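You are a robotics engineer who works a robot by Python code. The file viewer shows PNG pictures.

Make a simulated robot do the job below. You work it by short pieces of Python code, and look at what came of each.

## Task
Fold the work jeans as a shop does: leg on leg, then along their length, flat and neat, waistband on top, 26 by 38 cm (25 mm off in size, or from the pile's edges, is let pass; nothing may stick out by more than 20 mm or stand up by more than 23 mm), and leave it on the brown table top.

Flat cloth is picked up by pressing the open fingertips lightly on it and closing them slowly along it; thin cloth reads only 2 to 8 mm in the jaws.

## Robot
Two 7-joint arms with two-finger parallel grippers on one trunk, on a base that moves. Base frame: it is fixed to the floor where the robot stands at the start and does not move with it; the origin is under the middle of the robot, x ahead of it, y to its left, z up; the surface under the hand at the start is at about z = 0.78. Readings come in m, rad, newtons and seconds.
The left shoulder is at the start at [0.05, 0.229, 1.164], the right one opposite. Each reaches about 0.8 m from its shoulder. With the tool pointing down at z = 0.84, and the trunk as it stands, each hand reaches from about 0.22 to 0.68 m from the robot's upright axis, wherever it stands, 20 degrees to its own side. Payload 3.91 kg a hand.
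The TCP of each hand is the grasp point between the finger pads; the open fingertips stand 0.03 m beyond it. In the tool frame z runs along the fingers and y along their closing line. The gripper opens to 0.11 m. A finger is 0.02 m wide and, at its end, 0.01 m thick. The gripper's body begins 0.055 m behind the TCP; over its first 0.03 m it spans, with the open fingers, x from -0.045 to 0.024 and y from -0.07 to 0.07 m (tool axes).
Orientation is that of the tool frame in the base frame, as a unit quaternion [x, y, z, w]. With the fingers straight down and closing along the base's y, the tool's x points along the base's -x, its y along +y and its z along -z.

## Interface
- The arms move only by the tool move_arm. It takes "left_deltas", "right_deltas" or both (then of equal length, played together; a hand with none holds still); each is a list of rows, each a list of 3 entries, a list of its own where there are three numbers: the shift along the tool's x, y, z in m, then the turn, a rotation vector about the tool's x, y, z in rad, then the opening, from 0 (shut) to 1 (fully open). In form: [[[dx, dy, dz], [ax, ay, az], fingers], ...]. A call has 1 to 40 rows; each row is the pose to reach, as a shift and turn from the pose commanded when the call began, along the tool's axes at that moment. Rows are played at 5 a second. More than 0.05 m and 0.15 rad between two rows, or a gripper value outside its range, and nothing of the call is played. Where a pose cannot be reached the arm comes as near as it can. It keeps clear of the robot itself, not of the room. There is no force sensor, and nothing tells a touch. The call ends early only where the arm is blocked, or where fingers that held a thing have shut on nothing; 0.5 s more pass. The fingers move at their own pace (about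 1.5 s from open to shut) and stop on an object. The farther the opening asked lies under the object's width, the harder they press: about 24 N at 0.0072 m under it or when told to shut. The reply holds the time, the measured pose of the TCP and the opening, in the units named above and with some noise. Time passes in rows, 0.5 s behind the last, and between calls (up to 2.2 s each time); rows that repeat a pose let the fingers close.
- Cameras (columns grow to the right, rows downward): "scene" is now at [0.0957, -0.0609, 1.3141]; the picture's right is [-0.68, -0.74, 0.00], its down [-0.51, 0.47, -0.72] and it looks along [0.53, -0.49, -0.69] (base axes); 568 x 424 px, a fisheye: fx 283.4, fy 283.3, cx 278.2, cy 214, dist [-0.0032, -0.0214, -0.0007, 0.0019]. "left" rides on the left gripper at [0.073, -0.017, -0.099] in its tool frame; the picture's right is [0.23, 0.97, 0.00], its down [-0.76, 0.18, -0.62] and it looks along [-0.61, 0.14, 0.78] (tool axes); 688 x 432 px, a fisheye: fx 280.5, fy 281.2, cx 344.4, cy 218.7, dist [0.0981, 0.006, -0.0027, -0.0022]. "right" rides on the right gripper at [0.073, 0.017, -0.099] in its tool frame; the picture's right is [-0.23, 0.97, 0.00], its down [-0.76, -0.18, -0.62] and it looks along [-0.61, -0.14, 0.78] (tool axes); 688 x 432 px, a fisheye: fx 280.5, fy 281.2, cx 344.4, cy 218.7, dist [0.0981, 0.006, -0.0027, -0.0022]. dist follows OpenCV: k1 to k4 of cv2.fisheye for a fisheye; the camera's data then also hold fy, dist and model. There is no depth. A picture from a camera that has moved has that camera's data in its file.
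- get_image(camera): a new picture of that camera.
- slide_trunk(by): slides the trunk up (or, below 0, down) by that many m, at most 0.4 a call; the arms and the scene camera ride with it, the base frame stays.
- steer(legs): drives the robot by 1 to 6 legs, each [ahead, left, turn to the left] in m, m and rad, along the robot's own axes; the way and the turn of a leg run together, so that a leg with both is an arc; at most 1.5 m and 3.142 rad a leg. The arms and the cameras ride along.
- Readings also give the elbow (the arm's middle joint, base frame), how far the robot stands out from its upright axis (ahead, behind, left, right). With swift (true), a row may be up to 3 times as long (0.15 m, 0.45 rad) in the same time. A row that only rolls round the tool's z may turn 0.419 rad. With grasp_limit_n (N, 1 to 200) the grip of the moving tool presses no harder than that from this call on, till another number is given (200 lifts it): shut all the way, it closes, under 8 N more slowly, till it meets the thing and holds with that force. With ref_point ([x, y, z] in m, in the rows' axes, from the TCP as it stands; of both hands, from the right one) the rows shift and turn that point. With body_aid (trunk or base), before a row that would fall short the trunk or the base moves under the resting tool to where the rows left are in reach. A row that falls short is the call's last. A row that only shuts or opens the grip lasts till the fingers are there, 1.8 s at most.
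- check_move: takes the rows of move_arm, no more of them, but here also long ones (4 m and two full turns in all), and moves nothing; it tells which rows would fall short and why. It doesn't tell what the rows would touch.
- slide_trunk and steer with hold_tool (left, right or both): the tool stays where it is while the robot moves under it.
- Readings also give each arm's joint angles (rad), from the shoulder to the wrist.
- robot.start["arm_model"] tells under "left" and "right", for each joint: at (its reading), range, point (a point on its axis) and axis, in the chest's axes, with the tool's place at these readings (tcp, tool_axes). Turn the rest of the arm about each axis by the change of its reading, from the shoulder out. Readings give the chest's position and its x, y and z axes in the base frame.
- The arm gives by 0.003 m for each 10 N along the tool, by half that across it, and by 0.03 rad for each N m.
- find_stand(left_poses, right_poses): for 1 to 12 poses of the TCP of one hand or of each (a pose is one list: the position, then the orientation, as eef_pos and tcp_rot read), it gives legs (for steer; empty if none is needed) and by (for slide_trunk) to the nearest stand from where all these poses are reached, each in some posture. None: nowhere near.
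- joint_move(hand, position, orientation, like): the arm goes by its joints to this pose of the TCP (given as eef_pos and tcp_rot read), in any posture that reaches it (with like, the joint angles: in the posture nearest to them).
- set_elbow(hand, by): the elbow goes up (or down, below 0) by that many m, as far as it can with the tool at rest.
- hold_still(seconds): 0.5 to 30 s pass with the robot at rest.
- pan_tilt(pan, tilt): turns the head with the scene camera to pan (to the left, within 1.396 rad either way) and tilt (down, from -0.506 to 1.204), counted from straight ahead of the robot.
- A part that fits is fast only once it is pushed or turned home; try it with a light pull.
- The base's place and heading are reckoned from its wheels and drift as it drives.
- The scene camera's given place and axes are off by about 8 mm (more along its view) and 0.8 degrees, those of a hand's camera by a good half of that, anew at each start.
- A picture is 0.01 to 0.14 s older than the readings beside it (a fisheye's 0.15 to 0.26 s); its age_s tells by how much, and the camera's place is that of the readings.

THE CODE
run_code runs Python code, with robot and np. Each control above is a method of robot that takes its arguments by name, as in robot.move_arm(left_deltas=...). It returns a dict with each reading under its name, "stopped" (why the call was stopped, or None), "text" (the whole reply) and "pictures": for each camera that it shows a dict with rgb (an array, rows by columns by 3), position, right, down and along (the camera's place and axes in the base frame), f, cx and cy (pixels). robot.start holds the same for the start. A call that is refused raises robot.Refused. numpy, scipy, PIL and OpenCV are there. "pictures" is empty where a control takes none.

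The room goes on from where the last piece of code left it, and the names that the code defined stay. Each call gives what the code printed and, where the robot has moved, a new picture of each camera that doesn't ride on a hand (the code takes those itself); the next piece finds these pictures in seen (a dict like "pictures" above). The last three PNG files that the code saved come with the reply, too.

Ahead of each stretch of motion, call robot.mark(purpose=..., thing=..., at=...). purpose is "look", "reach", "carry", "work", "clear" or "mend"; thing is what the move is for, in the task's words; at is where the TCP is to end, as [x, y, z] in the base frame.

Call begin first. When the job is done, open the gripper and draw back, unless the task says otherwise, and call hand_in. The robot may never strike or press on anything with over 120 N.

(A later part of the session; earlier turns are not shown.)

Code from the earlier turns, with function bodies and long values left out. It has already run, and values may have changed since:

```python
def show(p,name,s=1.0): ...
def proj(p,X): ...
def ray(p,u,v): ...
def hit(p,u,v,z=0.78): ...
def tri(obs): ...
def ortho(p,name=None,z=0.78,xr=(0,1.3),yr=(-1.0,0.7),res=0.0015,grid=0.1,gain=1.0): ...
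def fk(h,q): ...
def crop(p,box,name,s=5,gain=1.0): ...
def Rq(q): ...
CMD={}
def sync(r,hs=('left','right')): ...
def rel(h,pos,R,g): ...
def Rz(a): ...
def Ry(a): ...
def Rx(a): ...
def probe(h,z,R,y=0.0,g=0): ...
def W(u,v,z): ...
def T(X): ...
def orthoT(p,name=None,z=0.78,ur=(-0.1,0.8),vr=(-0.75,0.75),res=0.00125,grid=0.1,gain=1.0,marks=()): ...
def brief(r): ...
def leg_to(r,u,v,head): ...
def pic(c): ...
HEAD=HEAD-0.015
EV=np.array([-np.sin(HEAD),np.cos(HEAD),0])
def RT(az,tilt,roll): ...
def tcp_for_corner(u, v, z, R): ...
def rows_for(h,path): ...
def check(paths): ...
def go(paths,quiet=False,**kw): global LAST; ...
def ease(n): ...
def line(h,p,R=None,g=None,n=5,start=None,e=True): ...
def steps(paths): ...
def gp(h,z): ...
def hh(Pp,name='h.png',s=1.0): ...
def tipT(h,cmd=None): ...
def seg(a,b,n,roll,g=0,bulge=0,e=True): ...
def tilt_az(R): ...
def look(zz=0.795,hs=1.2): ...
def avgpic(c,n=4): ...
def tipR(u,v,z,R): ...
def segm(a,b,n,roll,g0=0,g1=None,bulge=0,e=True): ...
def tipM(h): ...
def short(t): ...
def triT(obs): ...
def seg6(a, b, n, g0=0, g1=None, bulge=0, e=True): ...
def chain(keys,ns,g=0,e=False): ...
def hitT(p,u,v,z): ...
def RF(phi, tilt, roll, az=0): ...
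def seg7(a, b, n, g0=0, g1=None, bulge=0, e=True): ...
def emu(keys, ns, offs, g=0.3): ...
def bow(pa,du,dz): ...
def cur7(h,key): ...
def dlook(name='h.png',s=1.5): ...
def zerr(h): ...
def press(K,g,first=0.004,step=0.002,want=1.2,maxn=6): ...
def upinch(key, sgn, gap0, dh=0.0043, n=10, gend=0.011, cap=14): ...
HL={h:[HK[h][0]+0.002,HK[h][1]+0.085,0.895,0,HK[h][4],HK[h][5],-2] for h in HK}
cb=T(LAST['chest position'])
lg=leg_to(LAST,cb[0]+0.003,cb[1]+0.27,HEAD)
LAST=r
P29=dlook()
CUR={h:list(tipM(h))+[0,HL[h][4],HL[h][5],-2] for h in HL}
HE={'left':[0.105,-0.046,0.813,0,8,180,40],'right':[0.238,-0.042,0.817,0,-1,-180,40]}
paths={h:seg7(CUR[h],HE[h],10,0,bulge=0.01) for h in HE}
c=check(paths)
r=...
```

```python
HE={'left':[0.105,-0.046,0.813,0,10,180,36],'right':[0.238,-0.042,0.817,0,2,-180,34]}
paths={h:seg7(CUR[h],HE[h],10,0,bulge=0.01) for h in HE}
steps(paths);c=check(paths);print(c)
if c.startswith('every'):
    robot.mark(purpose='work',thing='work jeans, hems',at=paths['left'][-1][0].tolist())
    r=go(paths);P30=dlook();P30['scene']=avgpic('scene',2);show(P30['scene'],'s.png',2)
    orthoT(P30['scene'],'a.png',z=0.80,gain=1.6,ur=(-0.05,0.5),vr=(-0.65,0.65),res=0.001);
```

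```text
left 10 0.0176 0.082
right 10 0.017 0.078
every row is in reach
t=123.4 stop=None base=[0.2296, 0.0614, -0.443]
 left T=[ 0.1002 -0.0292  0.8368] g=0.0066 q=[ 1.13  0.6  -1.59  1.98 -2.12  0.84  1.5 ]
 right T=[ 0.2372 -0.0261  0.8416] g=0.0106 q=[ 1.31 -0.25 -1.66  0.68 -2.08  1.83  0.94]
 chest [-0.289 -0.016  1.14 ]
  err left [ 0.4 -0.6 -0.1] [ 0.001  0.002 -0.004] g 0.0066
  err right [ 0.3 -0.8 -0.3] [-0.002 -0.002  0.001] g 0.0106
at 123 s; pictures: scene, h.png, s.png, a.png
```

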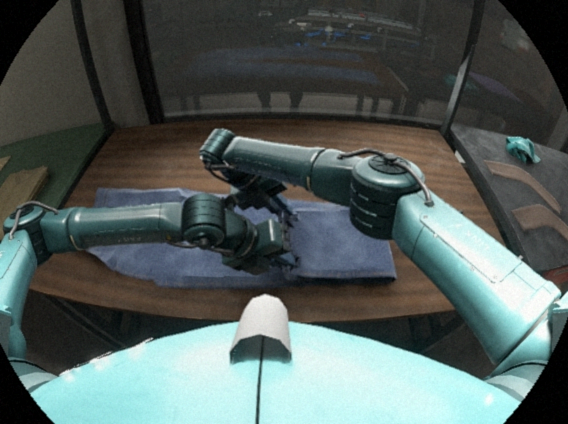

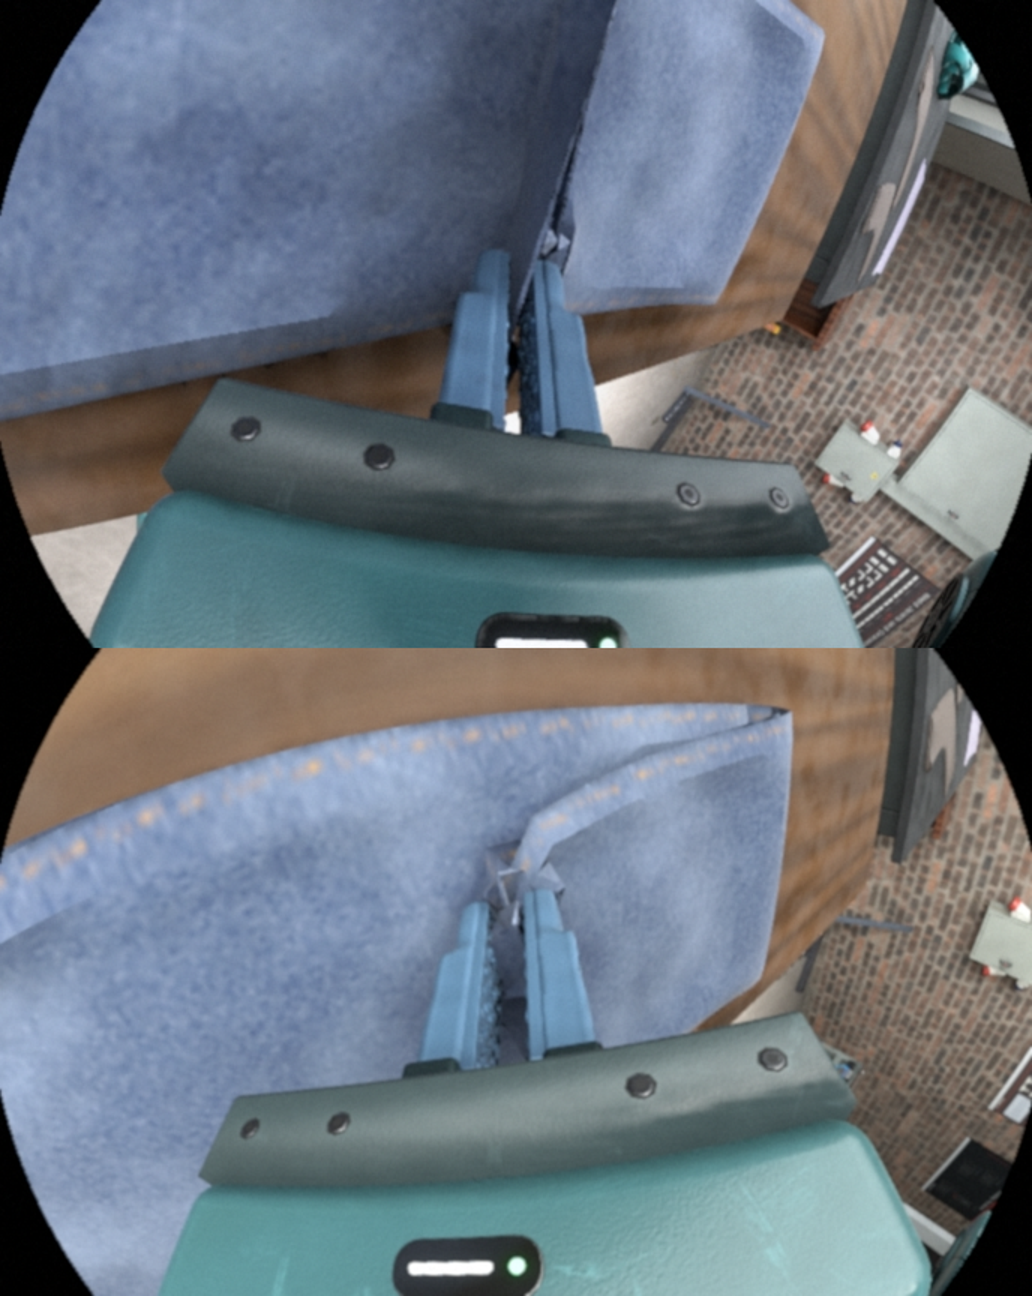

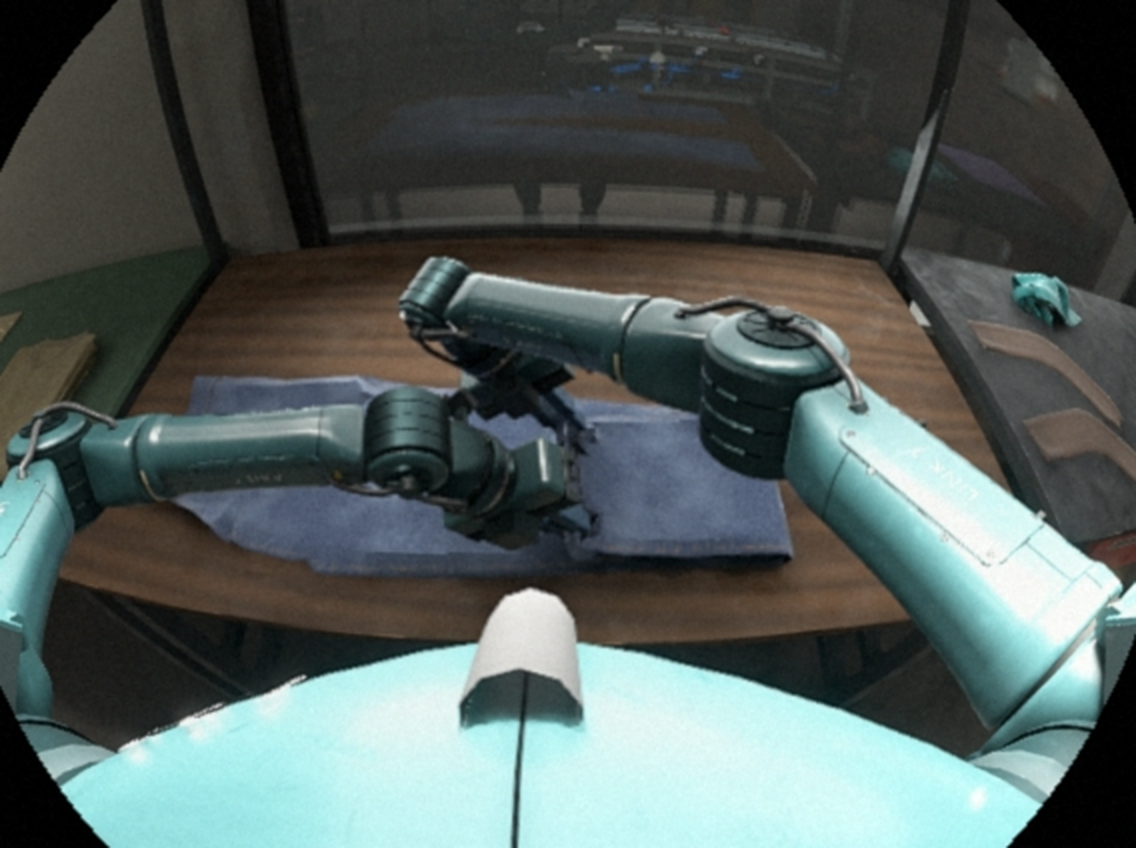

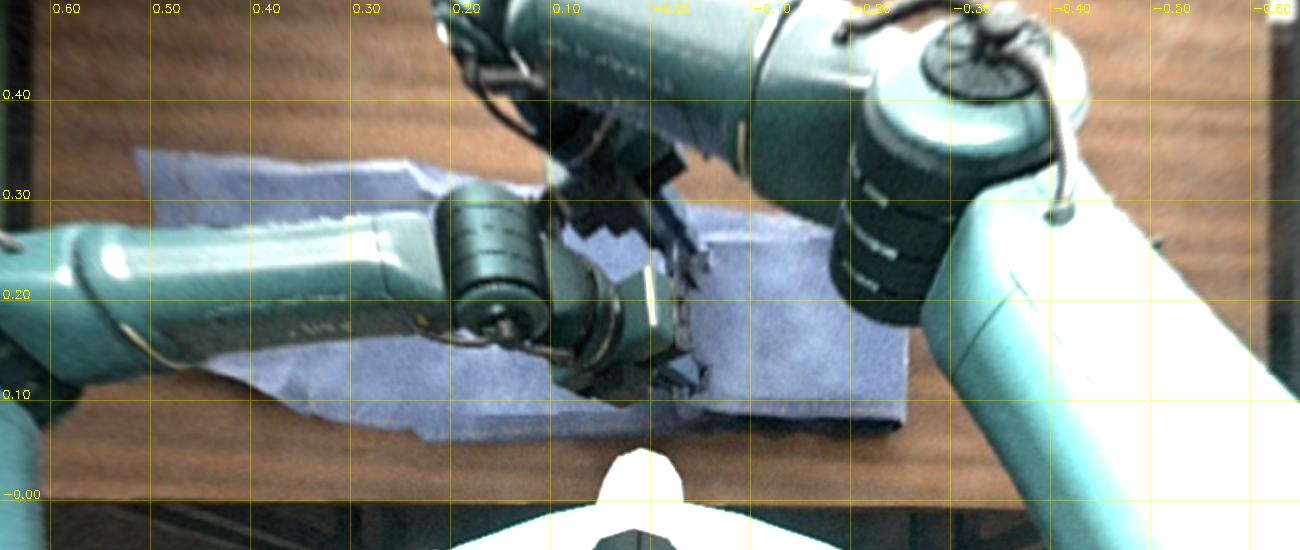

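```python
def add(k,**d):
    k=list(k);ix=dict(u=0,v=1,z=2,az=3,tl=4,ro=5,ph=6)
    for n,x in d.items(): k[ix[n]]+=x
    return k
paths={};E3={}
for h in HE:
    a=add(HE[h],v=0.003,z=0.009);b=add(HE[h],v=0.04,z=0.035,ph=-12)
    E3[h]=[0.17,0.20,0.92,0,8,180,5] if h=='left' else [0.19,-0.10,0.92,0,6,-180,5]
    paths[h]=seg7(HE[h],a,3,0.06,0.36,e=False)+seg7(a,b,4,0.36,e=False)+seg7(b,E3[h],9,0.36,0.5)
steps(paths);c=check(paths);print(c)
if c.startswith('every'):
    robot.mark(purpose='clear',thing='work jeans, hems',at=paths['left'][-1][0].tolist())
    r=go(paths);P31=dlook();P31['scene']=avgpic('scene',2);show(P31['scene'],'s.png',2)
    orthoT(P31['right'],'c.png',z=0.805,ur=(-0.03,0.36),vr=(-0.35,0.3),res=0.0006,grid=0.05,gain=1.15);
```

```text
left 16 0.0305 0.052
right 16 0.019 0.052
every row is in reach
t=127.2 stop=None base=[0.2296, 0.0614, -0.443]
 left T=[0.1655 0.2033 0.9492] g=0.0555 q=[ 1.56  0.96 -1.56  1.94 -1.64  1.42  0.98]
 right T=[ 0.1867 -0.0983  0.9502] g=0.0539 q=[ 1.42  0.43 -1.38  1.68 -1.82  1.76  1.21]
 chest [-0.289 -0.016  1.138]
  err left [-0.3  0.7 -0.4] [-0.002 -0.    -0.002] g 0.0555
  err right [-0.1 -0.9  0.5] [ 0.003 -0.001 -0.003] g 0.0539
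at 127 s; pictures: scene, h.png, s.png, c.png
```

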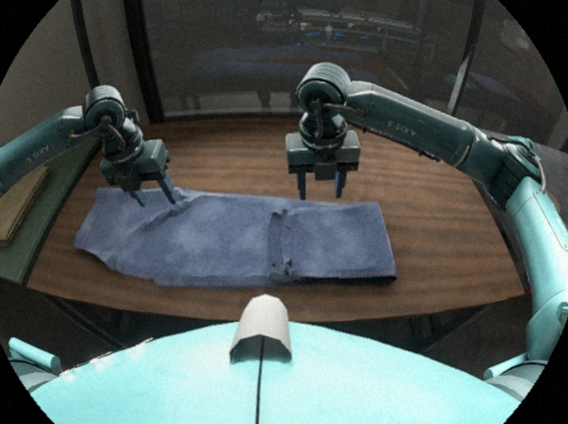

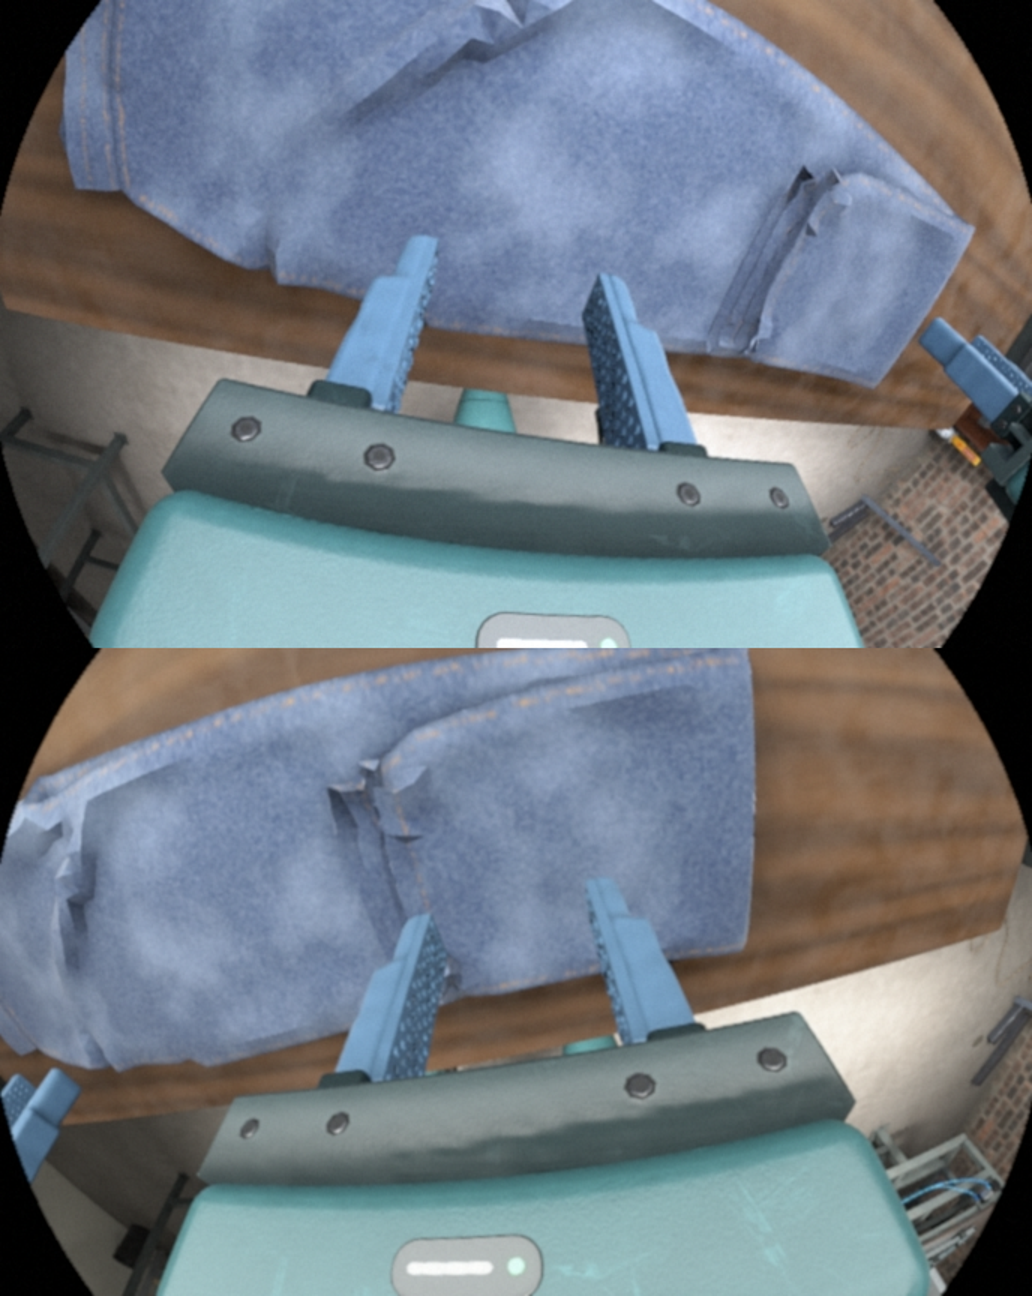

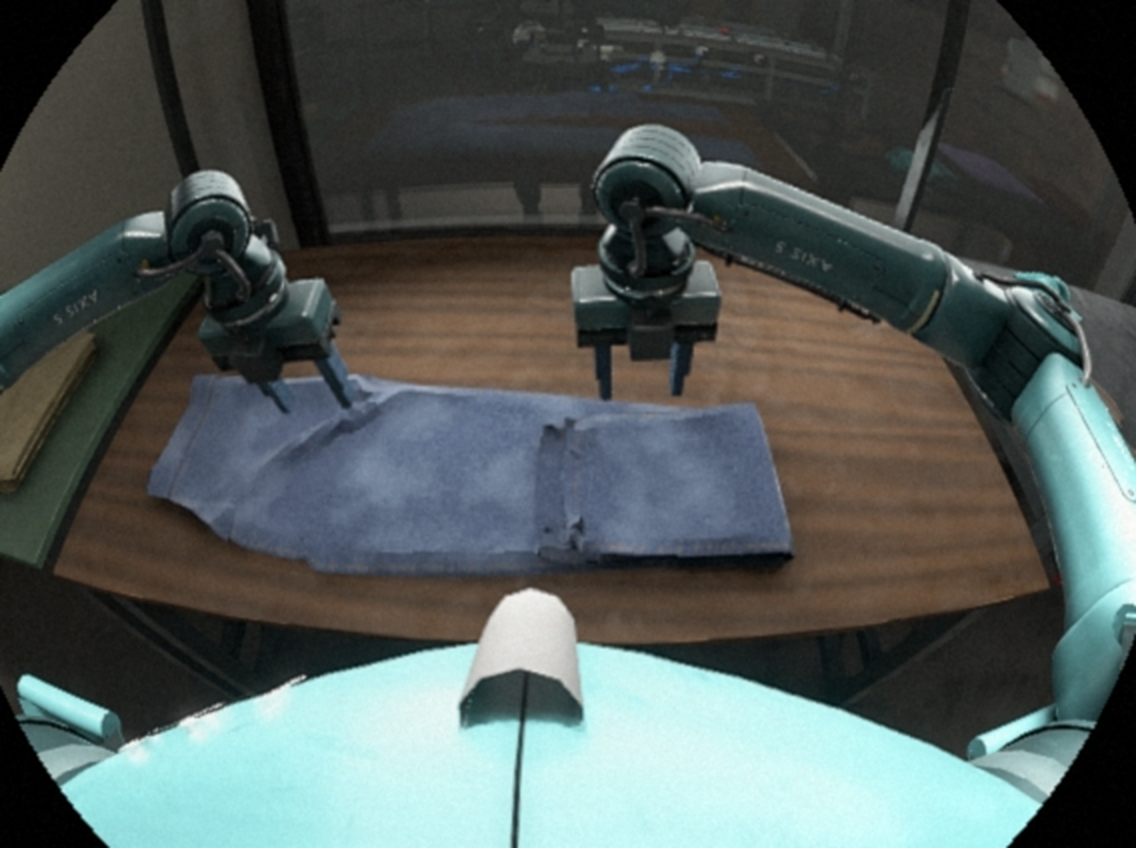

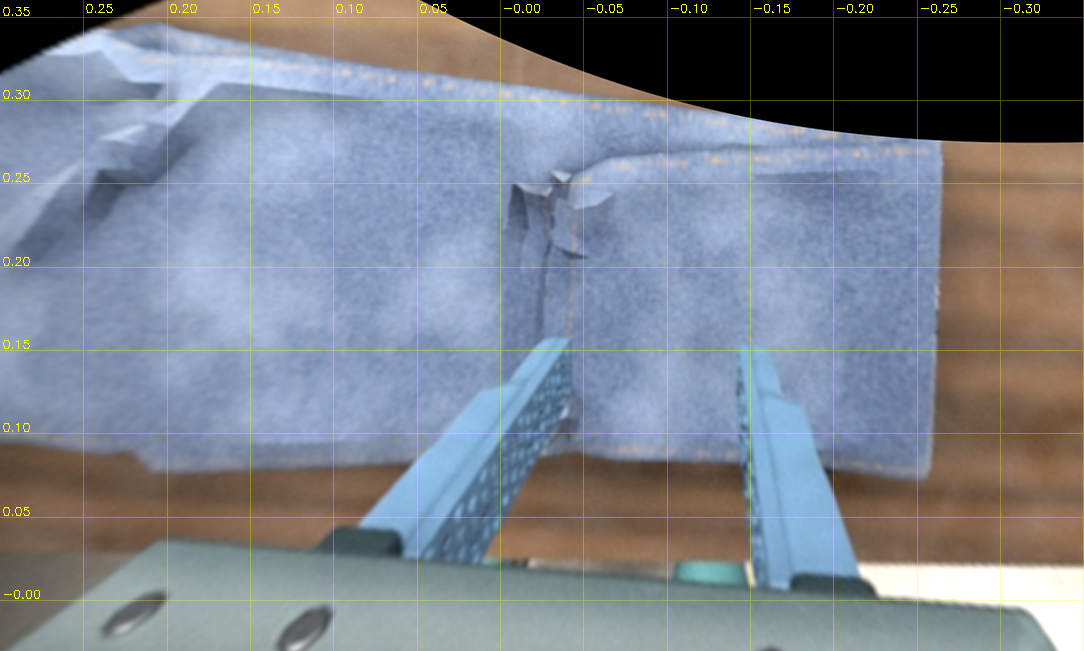

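```python
P31={c:avgpic(c,4) for c in ('scene','left','right')}
crop(P31['left'],(440,80,670,280),'c1.png',5,1.15);crop(P31['right'],(180,40,380,250),'c2.png',5,1.15);crop(P31['scene'],(240,180,410,300),'c3.png',7,1.7)
```

```text
at 127 s; pictures: c1.png, c2.png, c3.png
```

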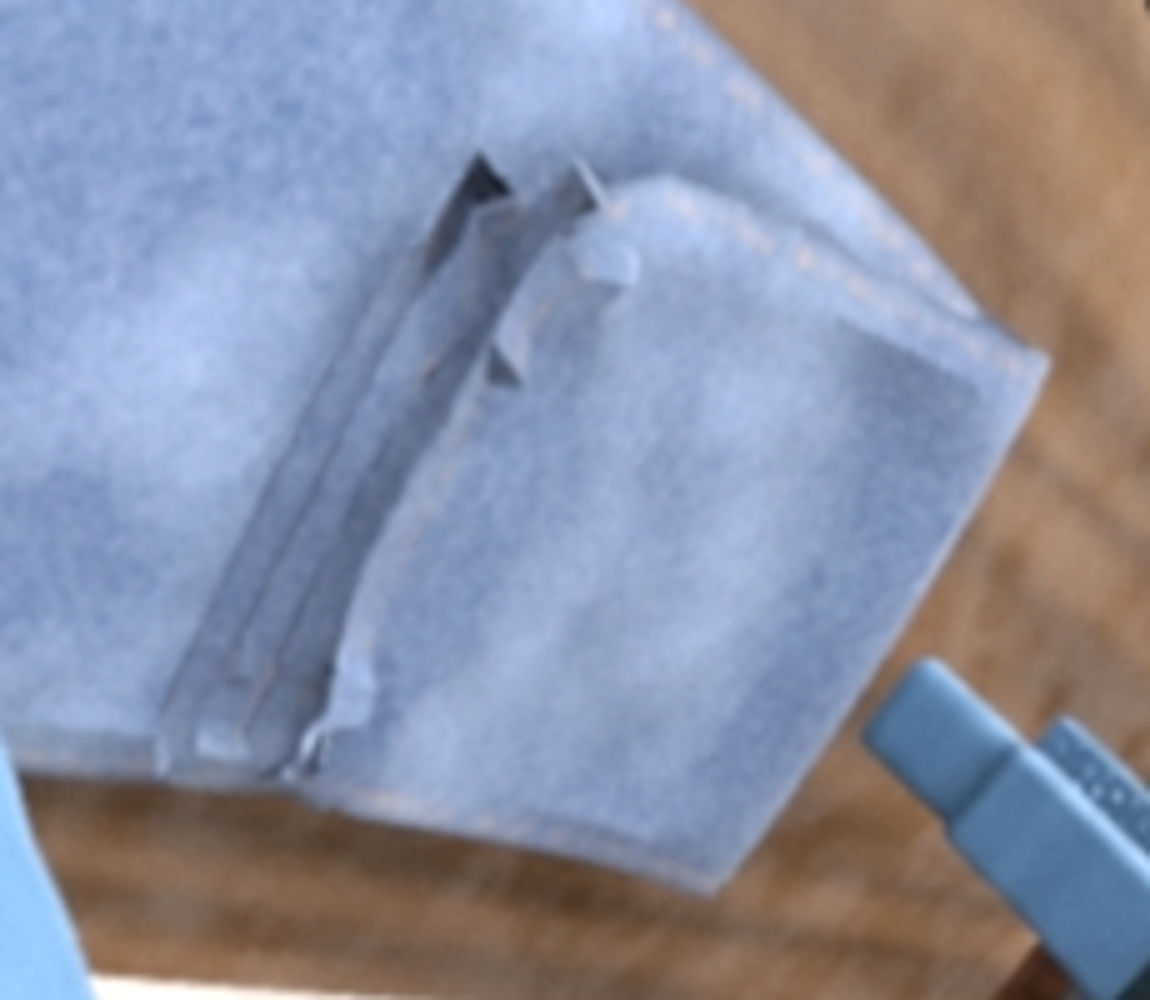

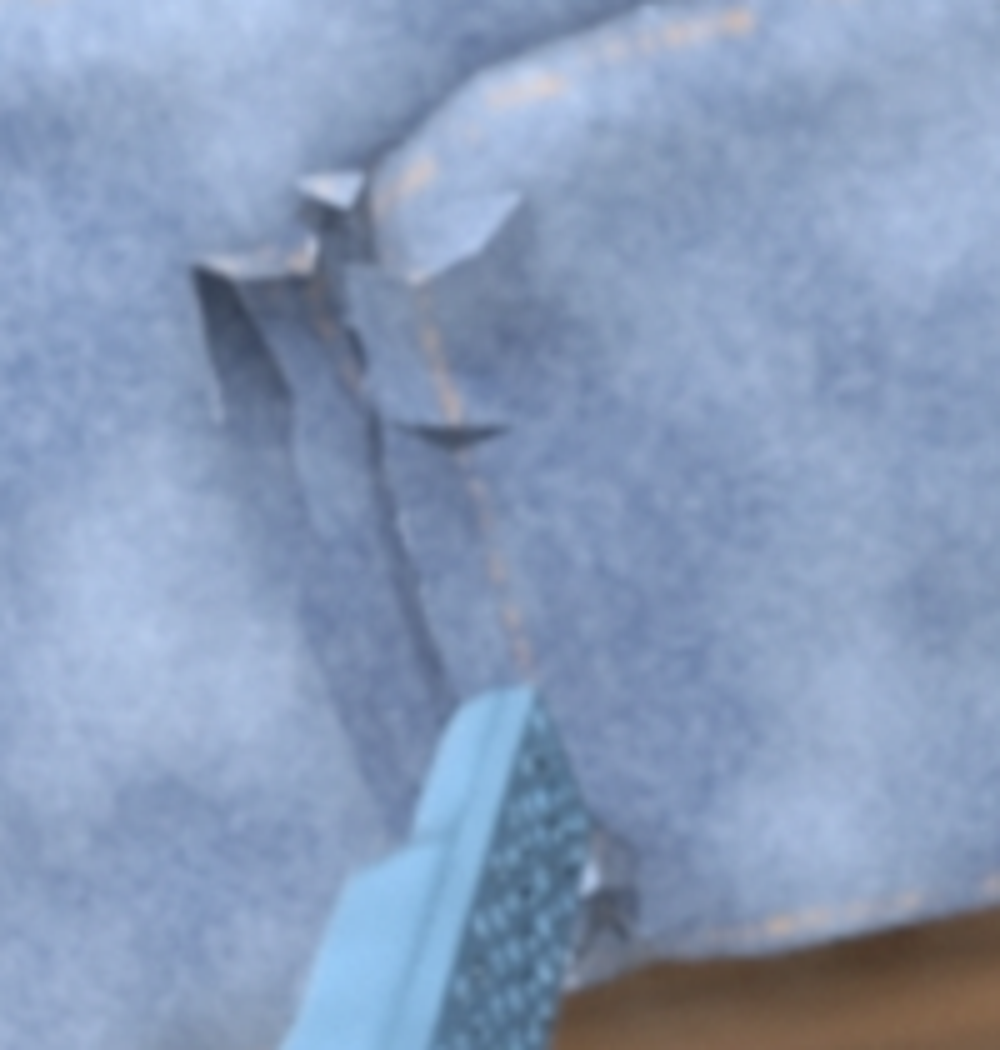

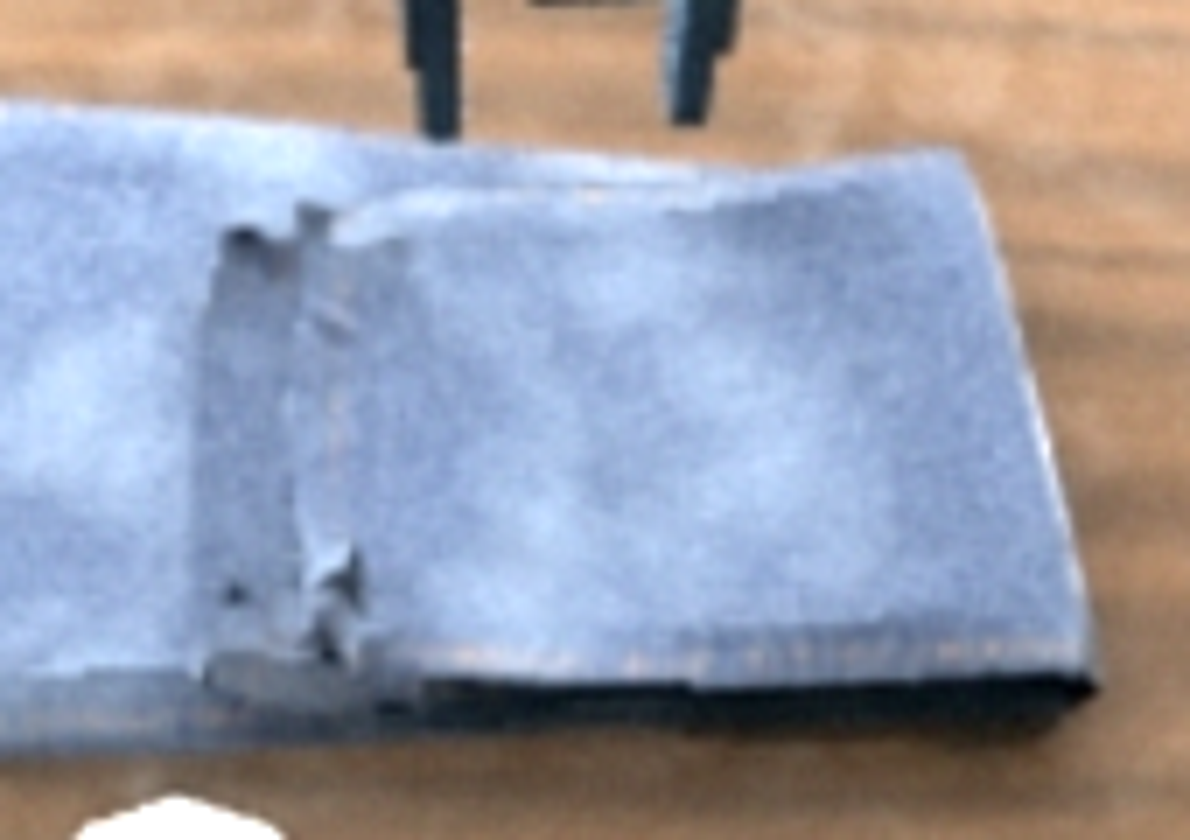

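```python
L=lambda x,y:(P31['left'],440+x/5,80+y/5);Rr=lambda x,y:(P31['right'],180+x/5,40+y/5);S=lambda x,y:(P31['scene'],240+x/7,180+y/7)
print('inner hem corner',triT([L(480,152),Rr(192,265)]))
print('outer hem corner',triT([L(580,160),Rr(300,187)]))
print('bump',triT([L(620,287),Rr(420,283)]))
print('tuck',triT([L(500,345),Rr(455,428)]))
print('seam',triT([L(668,176),Rr(480,75)]))
print('near tuck',triT([L(365,655),S(350,545)]),triT([L(320,738),S(325,610)]))
print('fold near corner',triT([L(712,893),(P31['right'],745/1.5,(947-648)/1.5)]))
```

```text
inner hem corner (array([ 0.2454, -0.0077,  0.8033]), array([0.0045, 0.0045]))
outer hem corner (array([ 0.2522, -0.0324,  0.8076]), array([0.0039, 0.0039]))
bump (array([ 0.2307, -0.0494,  0.8178]), array([0.0043, 0.0043]))
tuck (array([ 0.205 , -0.0422,  0.7984]), array([0.0019, 0.0019]))
seam (array([ 0.2596, -0.0668,  0.8033]), array([0.005, 0.005]))
near tuck (array([ 0.1234, -0.0383,  0.8085]), array([0.0009, 0.0009])) (array([ 0.1007, -0.0317,  0.8132]), array([0.0005, 0.0005]))
fold near corner (array([ 0.0657, -0.2618,  0.8008]), array([0.0047, 0.0047]))
at 127 s; pictures: none, as the robot has not moved
```

```python
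CUR=dict(E3);cb=T(LAST['chest position']);print(cb)
for ua0,v0 in ((-0.285,0.37),(-0.27,0.36)):
 for ua1,v1 in ((-0.24,-0.29),(-0.22,-0.29),(-0.24,-0.33),(-0.21,-0.33)):
    zc=cb[2];tn=11;tf=-2
    keys={'left':[[0.297,0.495,0.88,0,tf,180,4],[0.297,0.47,0.785,0,tf,180,14],[0.297,0.35,0.93,0,tf,180,0],[0.297,-0.13,0.93,0,tf,180,0],[0.285,-0.236,0.83,0,tf+4,180,-35]],
          'right':[[0.177,0.495,0.88,0,tn,-180,4],[0.177,0.47,0.785,0,tn,-180,14],[0.177,0.35,0.93,0,tn,-180,0],[0.177,-0.13,0.93,0,tn,-180,0],[0.165,-0.236,0.83,0,tn+4,-180,-35]]}
    offs=[(ua0,v0,zc)]*3+[(ua1,v1,zc)]*2
    print(ua0,v0,ua1,v1,short(emu(keys,(10,5,6,7,12),offs)))
```

```text
[-0.28908243 -0.01577389  1.1377    ]
-0.285 0.37 -0.24 -0.29 every row is in reach
-0.285 0.37 -0.22 -0.29 every row is in reach
-0.285 0.37 -0.24 -0.33 every row is in reach
-0.285 0.37 -0.21 -0.33 every row is in reach
-0.27 0.36 -0.24 -0.29 every row is in reach
-0.27 0.36 -0.22 -0.29 every row is in reach
-0.27 0.36 -0.24 -0.33 every row is in reach
-0.27 0.36 -0.21 -0.33 every row is in reach
at 127 s; pictures: scene
```

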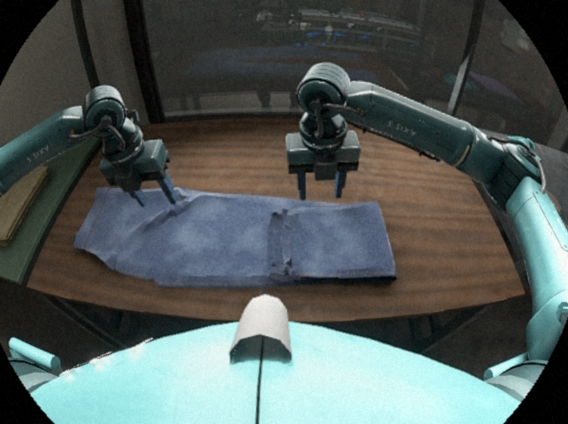

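```python
robot.mark(purpose='reach',thing='work jeans, waistband',at=W(0.297,0.495,0.90).tolist())
lg=leg_to(LAST,-0.28,0.37,HEAD+0.008);print(lg)
r=robot.steer(legs=[lg]);LAST=r;brief(r);sync(r)
P32s=avgpic('scene',3)
CUR={h:list(tipM(h))+E3[h][3:] for h in E3}
WP={'left':[0.303,0.497,0.875,0,-2,180,4],'right':[0.183,0.497,0.875,0,11,-180,4]}
paths={h:seg7(CUR[h],WP[h],9,0.5) for h in WP}
paths['left']=seg7(CUR['left'],WP['left'],6,0.5);paths['left']+=[paths['left'][-1]]*3
steps(paths);c=check(paths);print(c)
if c.startswith('every'):
    r=go(paths);P32={c:avgpic(c,3) for c in ('left','right')}
    orthoT(P32s,'a.png',z=0.79,gain=1.6,ur=(-0.05,0.5),vr=(-0.5,0.7),res=0.001)
    orthoT(P32['left'],'b.png',z=0.79,ur=(0.05,0.40),vr=(0.2,0.62),res=0.0005,grid=0.05,gain=1.15)
    orthoT(P32['right'],'c.png',z=0.79,ur=(-0.03,0.32),vr=(0.2,0.62),res=0.0005,grid=0.05,gain=1.15);
```

```text
[0.010244302601238016, 0.38631890081423437, 0.0033205591278052116]
t=131.4 stop=None base=[0.4006, 0.4008, -0.442]
 left T=[0.1728 0.5847 0.9494] g=0.0555 q=[ 1.56  0.96 -1.56  1.94 -1.64  1.42  0.98]
 right T=[0.1955 0.2848 0.9501] g=0.0539 q=[ 1.42  0.43 -1.38  1.68 -1.82  1.76  1.21]
 chest [-0.281  0.364  1.138]
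left 9 0.0332 0.036
right 9 0.0305 0.012
every row is in reach
t=133.5 stop=None base=[0.4007, 0.401, -0.442]
 left T=[0.3033 0.4991 0.9052] g=0.0555 q=[ 1.49  0.35 -1.57  1.04 -1.55  1.49  0.68]
 right T=[0.177  0.4995 0.9044] g=0.0539 q=[ 1.39 -0.21 -1.5   1.17 -1.98  1.64  1.36]
 chest [-0.281  0.364  1.138]
  err left [-0.7  0.   0.3] [ 0.003 -0.005  0.001] g 0.0555
  err right [-0.3  0.4  0. ] [-0.     0.005 -0.005] g 0.0539
at 134 s; pictures: scene, a.png, b.png, c.png
```

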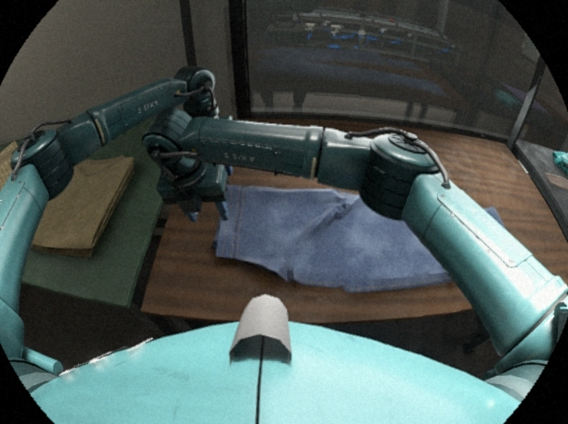

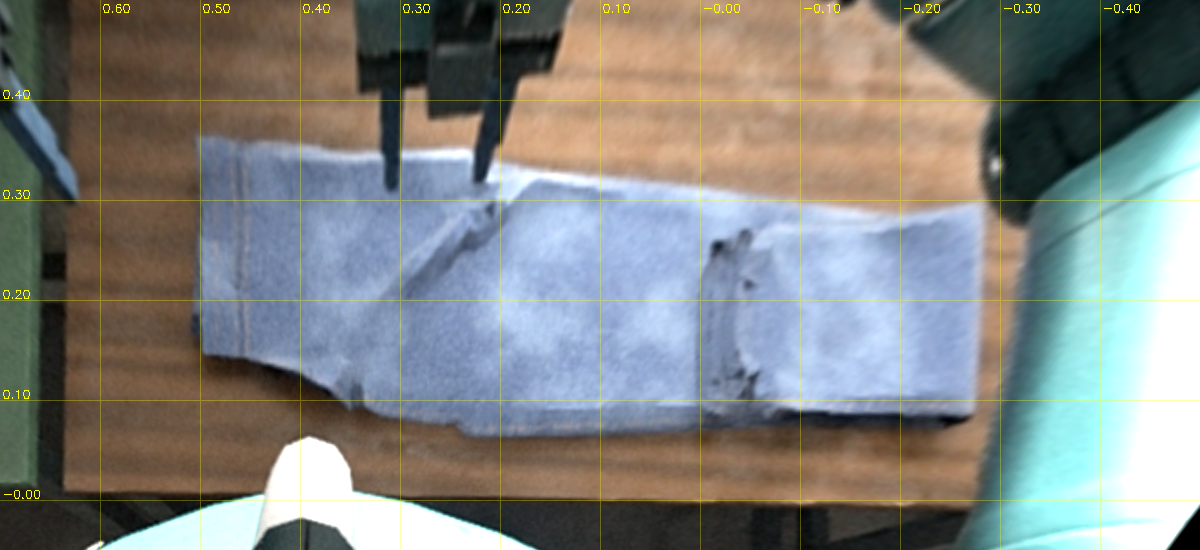

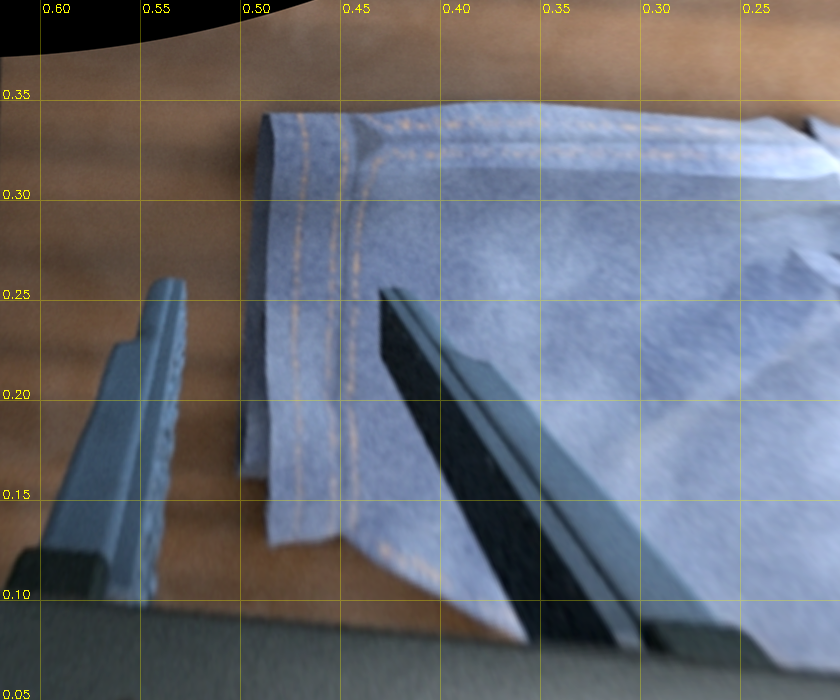

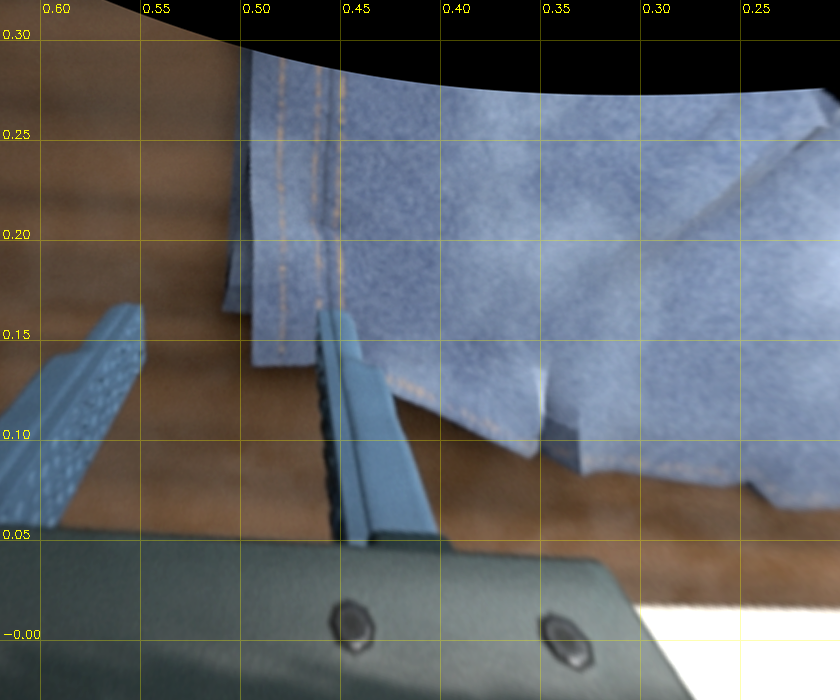

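```python
WG={'left':[0.301,0.4785,0.788,0,-2,180,4],'right':[0.186,0.487,0.792,0,11,-180,4]}
paths={h:seg7(WP[h],WG[h],6,0.5) for h in WG}
c=check(paths);print(c)
if c.startswith('every'):
    robot.mark(purpose='reach',thing='work jeans, waistband',at=paths['left'][-1][0].tolist())
    r=go(paths);P33=dlook()
```

```text
every row is in reach
t=135.2 stop=None base=[0.4007, 0.401, -0.442]
 left T=[0.3019 0.48   0.8181] g=0.0554 q=[ 1.35  0.26 -1.61  0.92 -1.61  1.35  0.65]
 right T=[0.1803 0.4893 0.8219] g=0.0539 q=[ 1.26 -0.2  -1.6   1.11 -2.06  1.49  1.35]
 chest [-0.281  0.364  1.138]
  err left [-0.1 -0.6  0.2] [ 0.003 -0.005  0.001] g 0.0554
  err right [0.1 0.2 0.5] [ 0.001  0.006 -0.005] g 0.0539
at 135 s; pictures: scene, h.png
```

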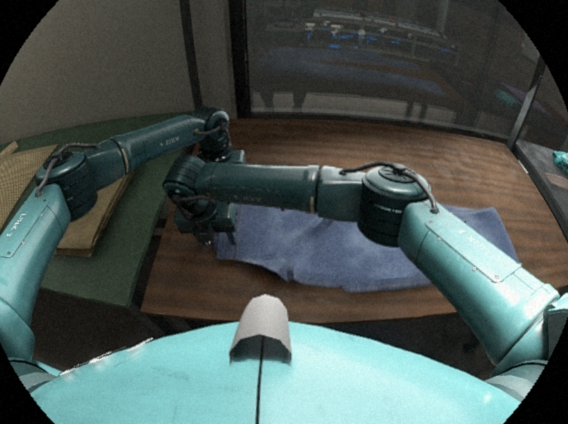

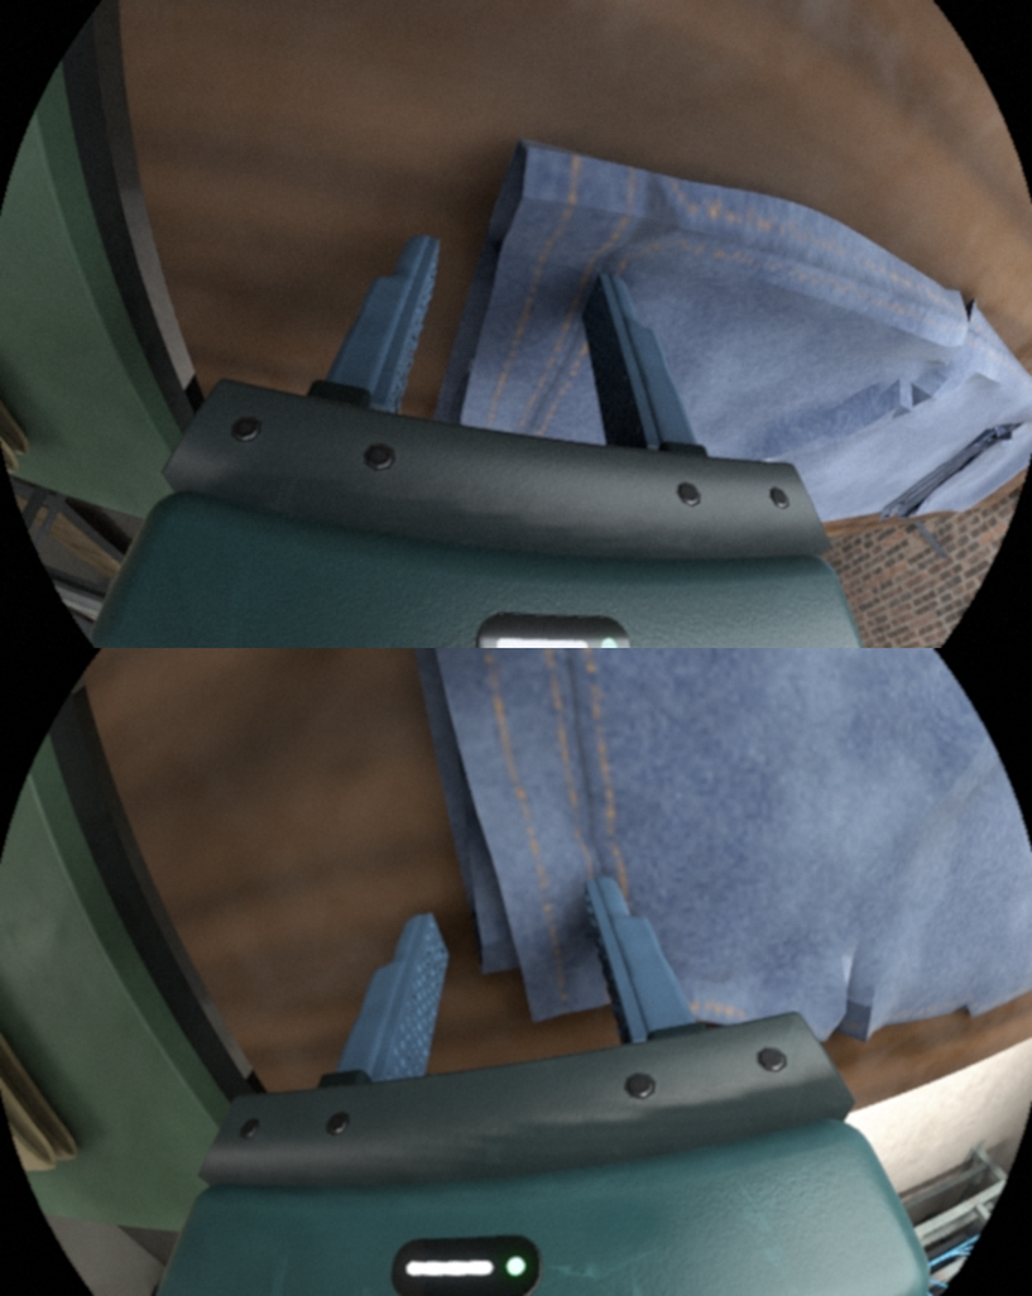

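```python
for h in WG: WG[h][6]=4.5
press(WG,0.5,first=0.004,step=0.002,want=1.5)
paths={};WK={}
for h,g0 in (('left',0.0555),('right',0.054)): paths[h],WK[h]=upinch(WG[h],-1,g0,dh=0.0047)
steps(paths);c=check(paths);print(c,WK)
if c.startswith('every'):
    r=go(paths);P34=dlook()
```

```text
err left [-0.2 -0.4  0.9] [ 0.002 -0.005  0.003] g 0.0554
  err right [-0.2  0.8  2.2] [-0.     0.004  0.004] g 0.0541
  err left [-0.1 -0.4  1.9] [ 0.001 -0.007  0.003] g 0.0554
{'left': (0.782, np.float64(1.9)), 'right': (0.788, np.float64(2.3))}
left 12 0.0027 0.044
right 12 0.0025 0.04
every row is in reach {'left': [np.float64(0.30099999999999993), np.float64(0.4561721704834237), np.float64(0.7828466694806495), 0, -2, 180, 14], 'right': [np.float64(0.186), np.float64(0.46541985848372347), np.float64(0.7887878251588536), 0, 11, -180, 14]}
t=139.1 stop=stopped in row 8 (right hand): the held thing left the tool; the commanded pose is now the measured one base=[0.4007, 0.401, -0.442]
 left T=[0.3016 0.4644 0.8157] g=0.0109 q=[ 1.3   0.3  -1.53  0.93 -1.53  1.28  0.57]
 right T=[0.1796 0.4734 0.8204] g=0.0107 q=[ 1.28 -0.26 -1.66  1.02 -2.05  1.6   1.31]
 chest [-0.281  0.364  1.138]
  err left [-0.5  1.   3.8] [ 0.005 -0.005 -0.001] g 0.0109
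  err right [-0.6  0.9  3. ] [-0.    -0.004  0.002] g 0.0107
!! stopped in row 8 (right hand): the held thing left the tool; the commanded pose is now the measured one time: 139.1
left_eef_pos: [0.969, 0.2397, 0.8157]
left_tcp_rot: [0.967, -0.223, -0.041, 0.113]
left_gripper_width: 0.0109
left_joint angles: [1.304, 0.3, -1.531, 0.929, -1.532, 1.276, 0.574]
left_elbow: [0.838, 0.5279, 1.059]
right_eef_pos: [0.863, 0.3006, 0.8204]
right_tcp_rot: [0.966, -0.207, 0.068, 0.14]
right_gripper_width: 0.0107
right_joint angles: [1.283, -0.264, -1.662, 1.023, -2.054, 1.604, 1.312]
right_elbow: [0.645, 0.143, 1.052]
left joints allow a turn about the tool's z of: [3.491, -2.443]
right joints allow a turn about the tool's z of: [1.745, -4.363]
trunk travel left (down, up): [-0.358, 0.145]
robot x, y, heading: [0.4007, 0.401, -0.442]
stands out: [0.69, 0.3, 0.37, 0.3]
chest position: [0.4003, 0.4015, 1.1376]
chest axes: [[0.9039, -0.4278, 0.0004], [0.4278, 0.9039, 0.0], [-0.0003, 0.0002, 1.0]]
head pan, tilt: [0.0, 0.85]
stopped in row 8 (right hand): the held thing left the tool; the commanded pose is now the measured one
at 139 s; pictures: scene, h.png
```

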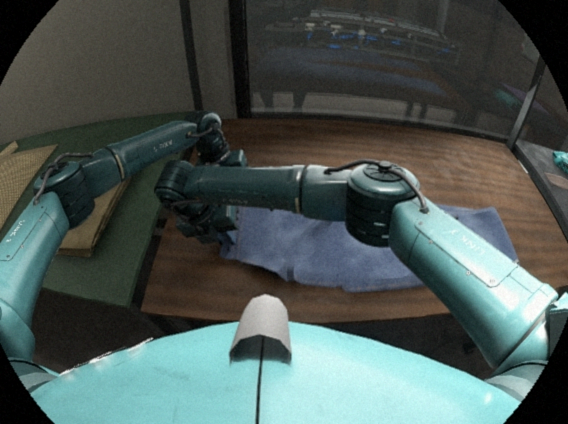

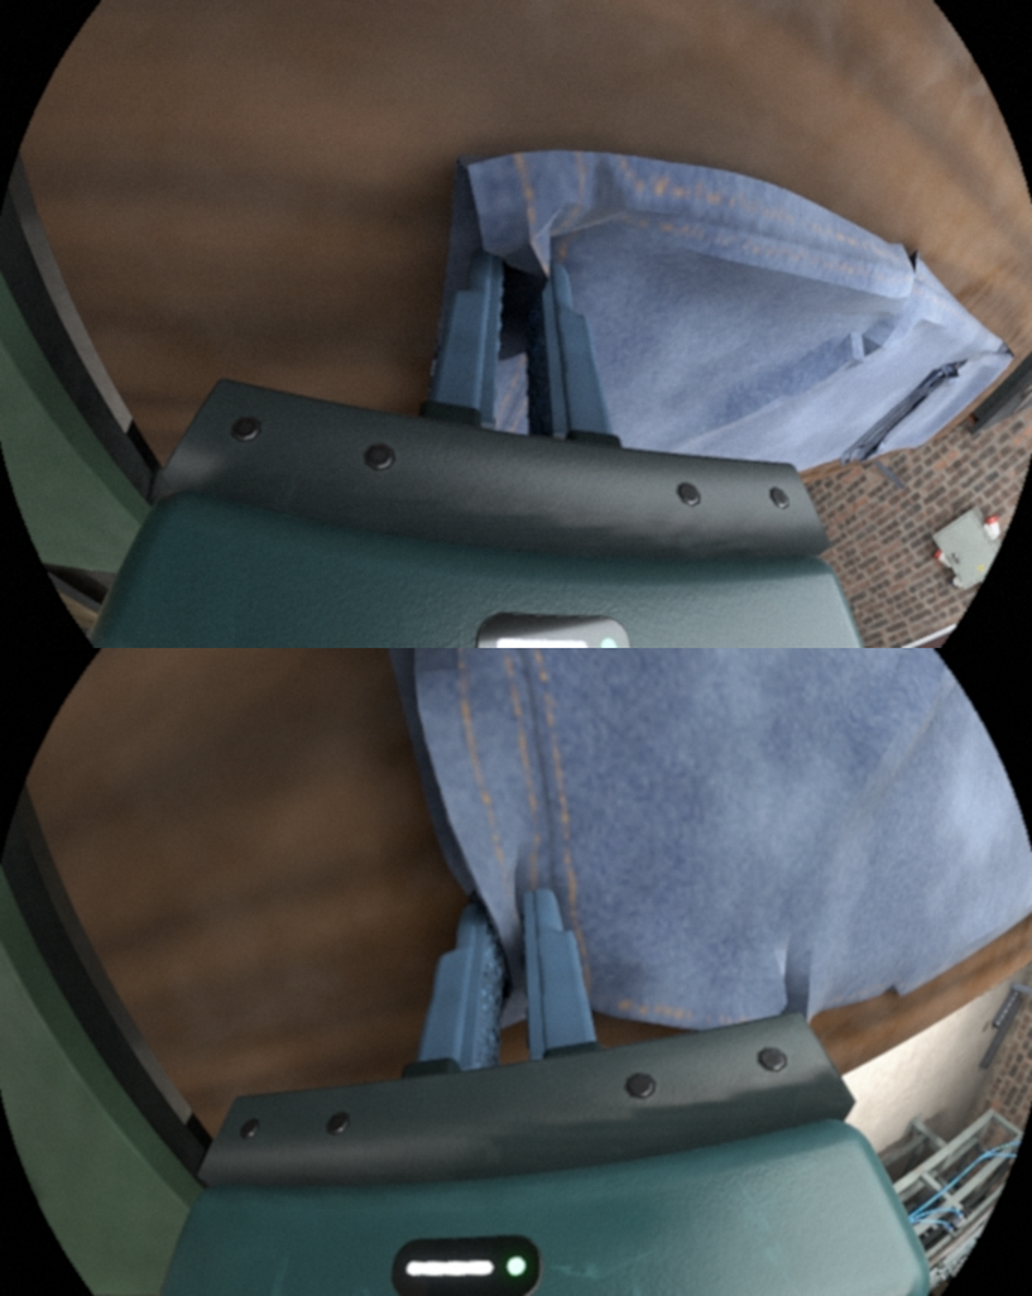

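```python
sync(LAST)
def key_now(h,tl,ro):
    p,R,_=CMD[h];z=R[:,2];ph=np.rad2deg(np.arctan2(-(z@EV),-z[2]))
    return list(tipM(h))+[0,tl,ro,ph]
WK={'left':key_now('left',-2,180),'right':key_now('right',11,-180)};print(WK)
paths={}
for h in WK:
    k=add(WK[h],v=-0.003,z=-0.0005);paths[h]=seg7(WK[h],k,3,0,0,e=False);WK[h]=k
r=go(paths);P35=dlook()
```

```text
{'left': [np.float64(0.30065114834859163), np.float64(0.45731593451630165), np.float64(0.7865676351088997), 0, -2, 180, np.float64(13.706228709041799)], 'right': [np.float64(0.18550457571918907), np.float64(0.4663137527526906), np.float64(0.7918531072384424), 0, 11, -180, np.float64(14.006655130277279)]}
t=139.9 stop=None base=[0.4007, 0.401, -0.442]
 left T=[0.3022 0.4623 0.8169] g=0.0064 q=[ 1.31  0.29 -1.53  0.91 -1.52  1.29  0.56]
 right T=[0.1799 0.4708 0.8207] g=0.0061 q=[ 1.28 -0.25 -1.66  1.04 -2.05  1.6   1.32]
 chest [-0.282  0.364  1.138]
  err left [0.5 0.9 1.7] [ 0.     0.003 -0.004] g 0.0064
  err right [0.1 0.4 0.8] [ 0.002 -0.004  0.001] g 0.0061
at 140 s; pictures: scene, h.png
```

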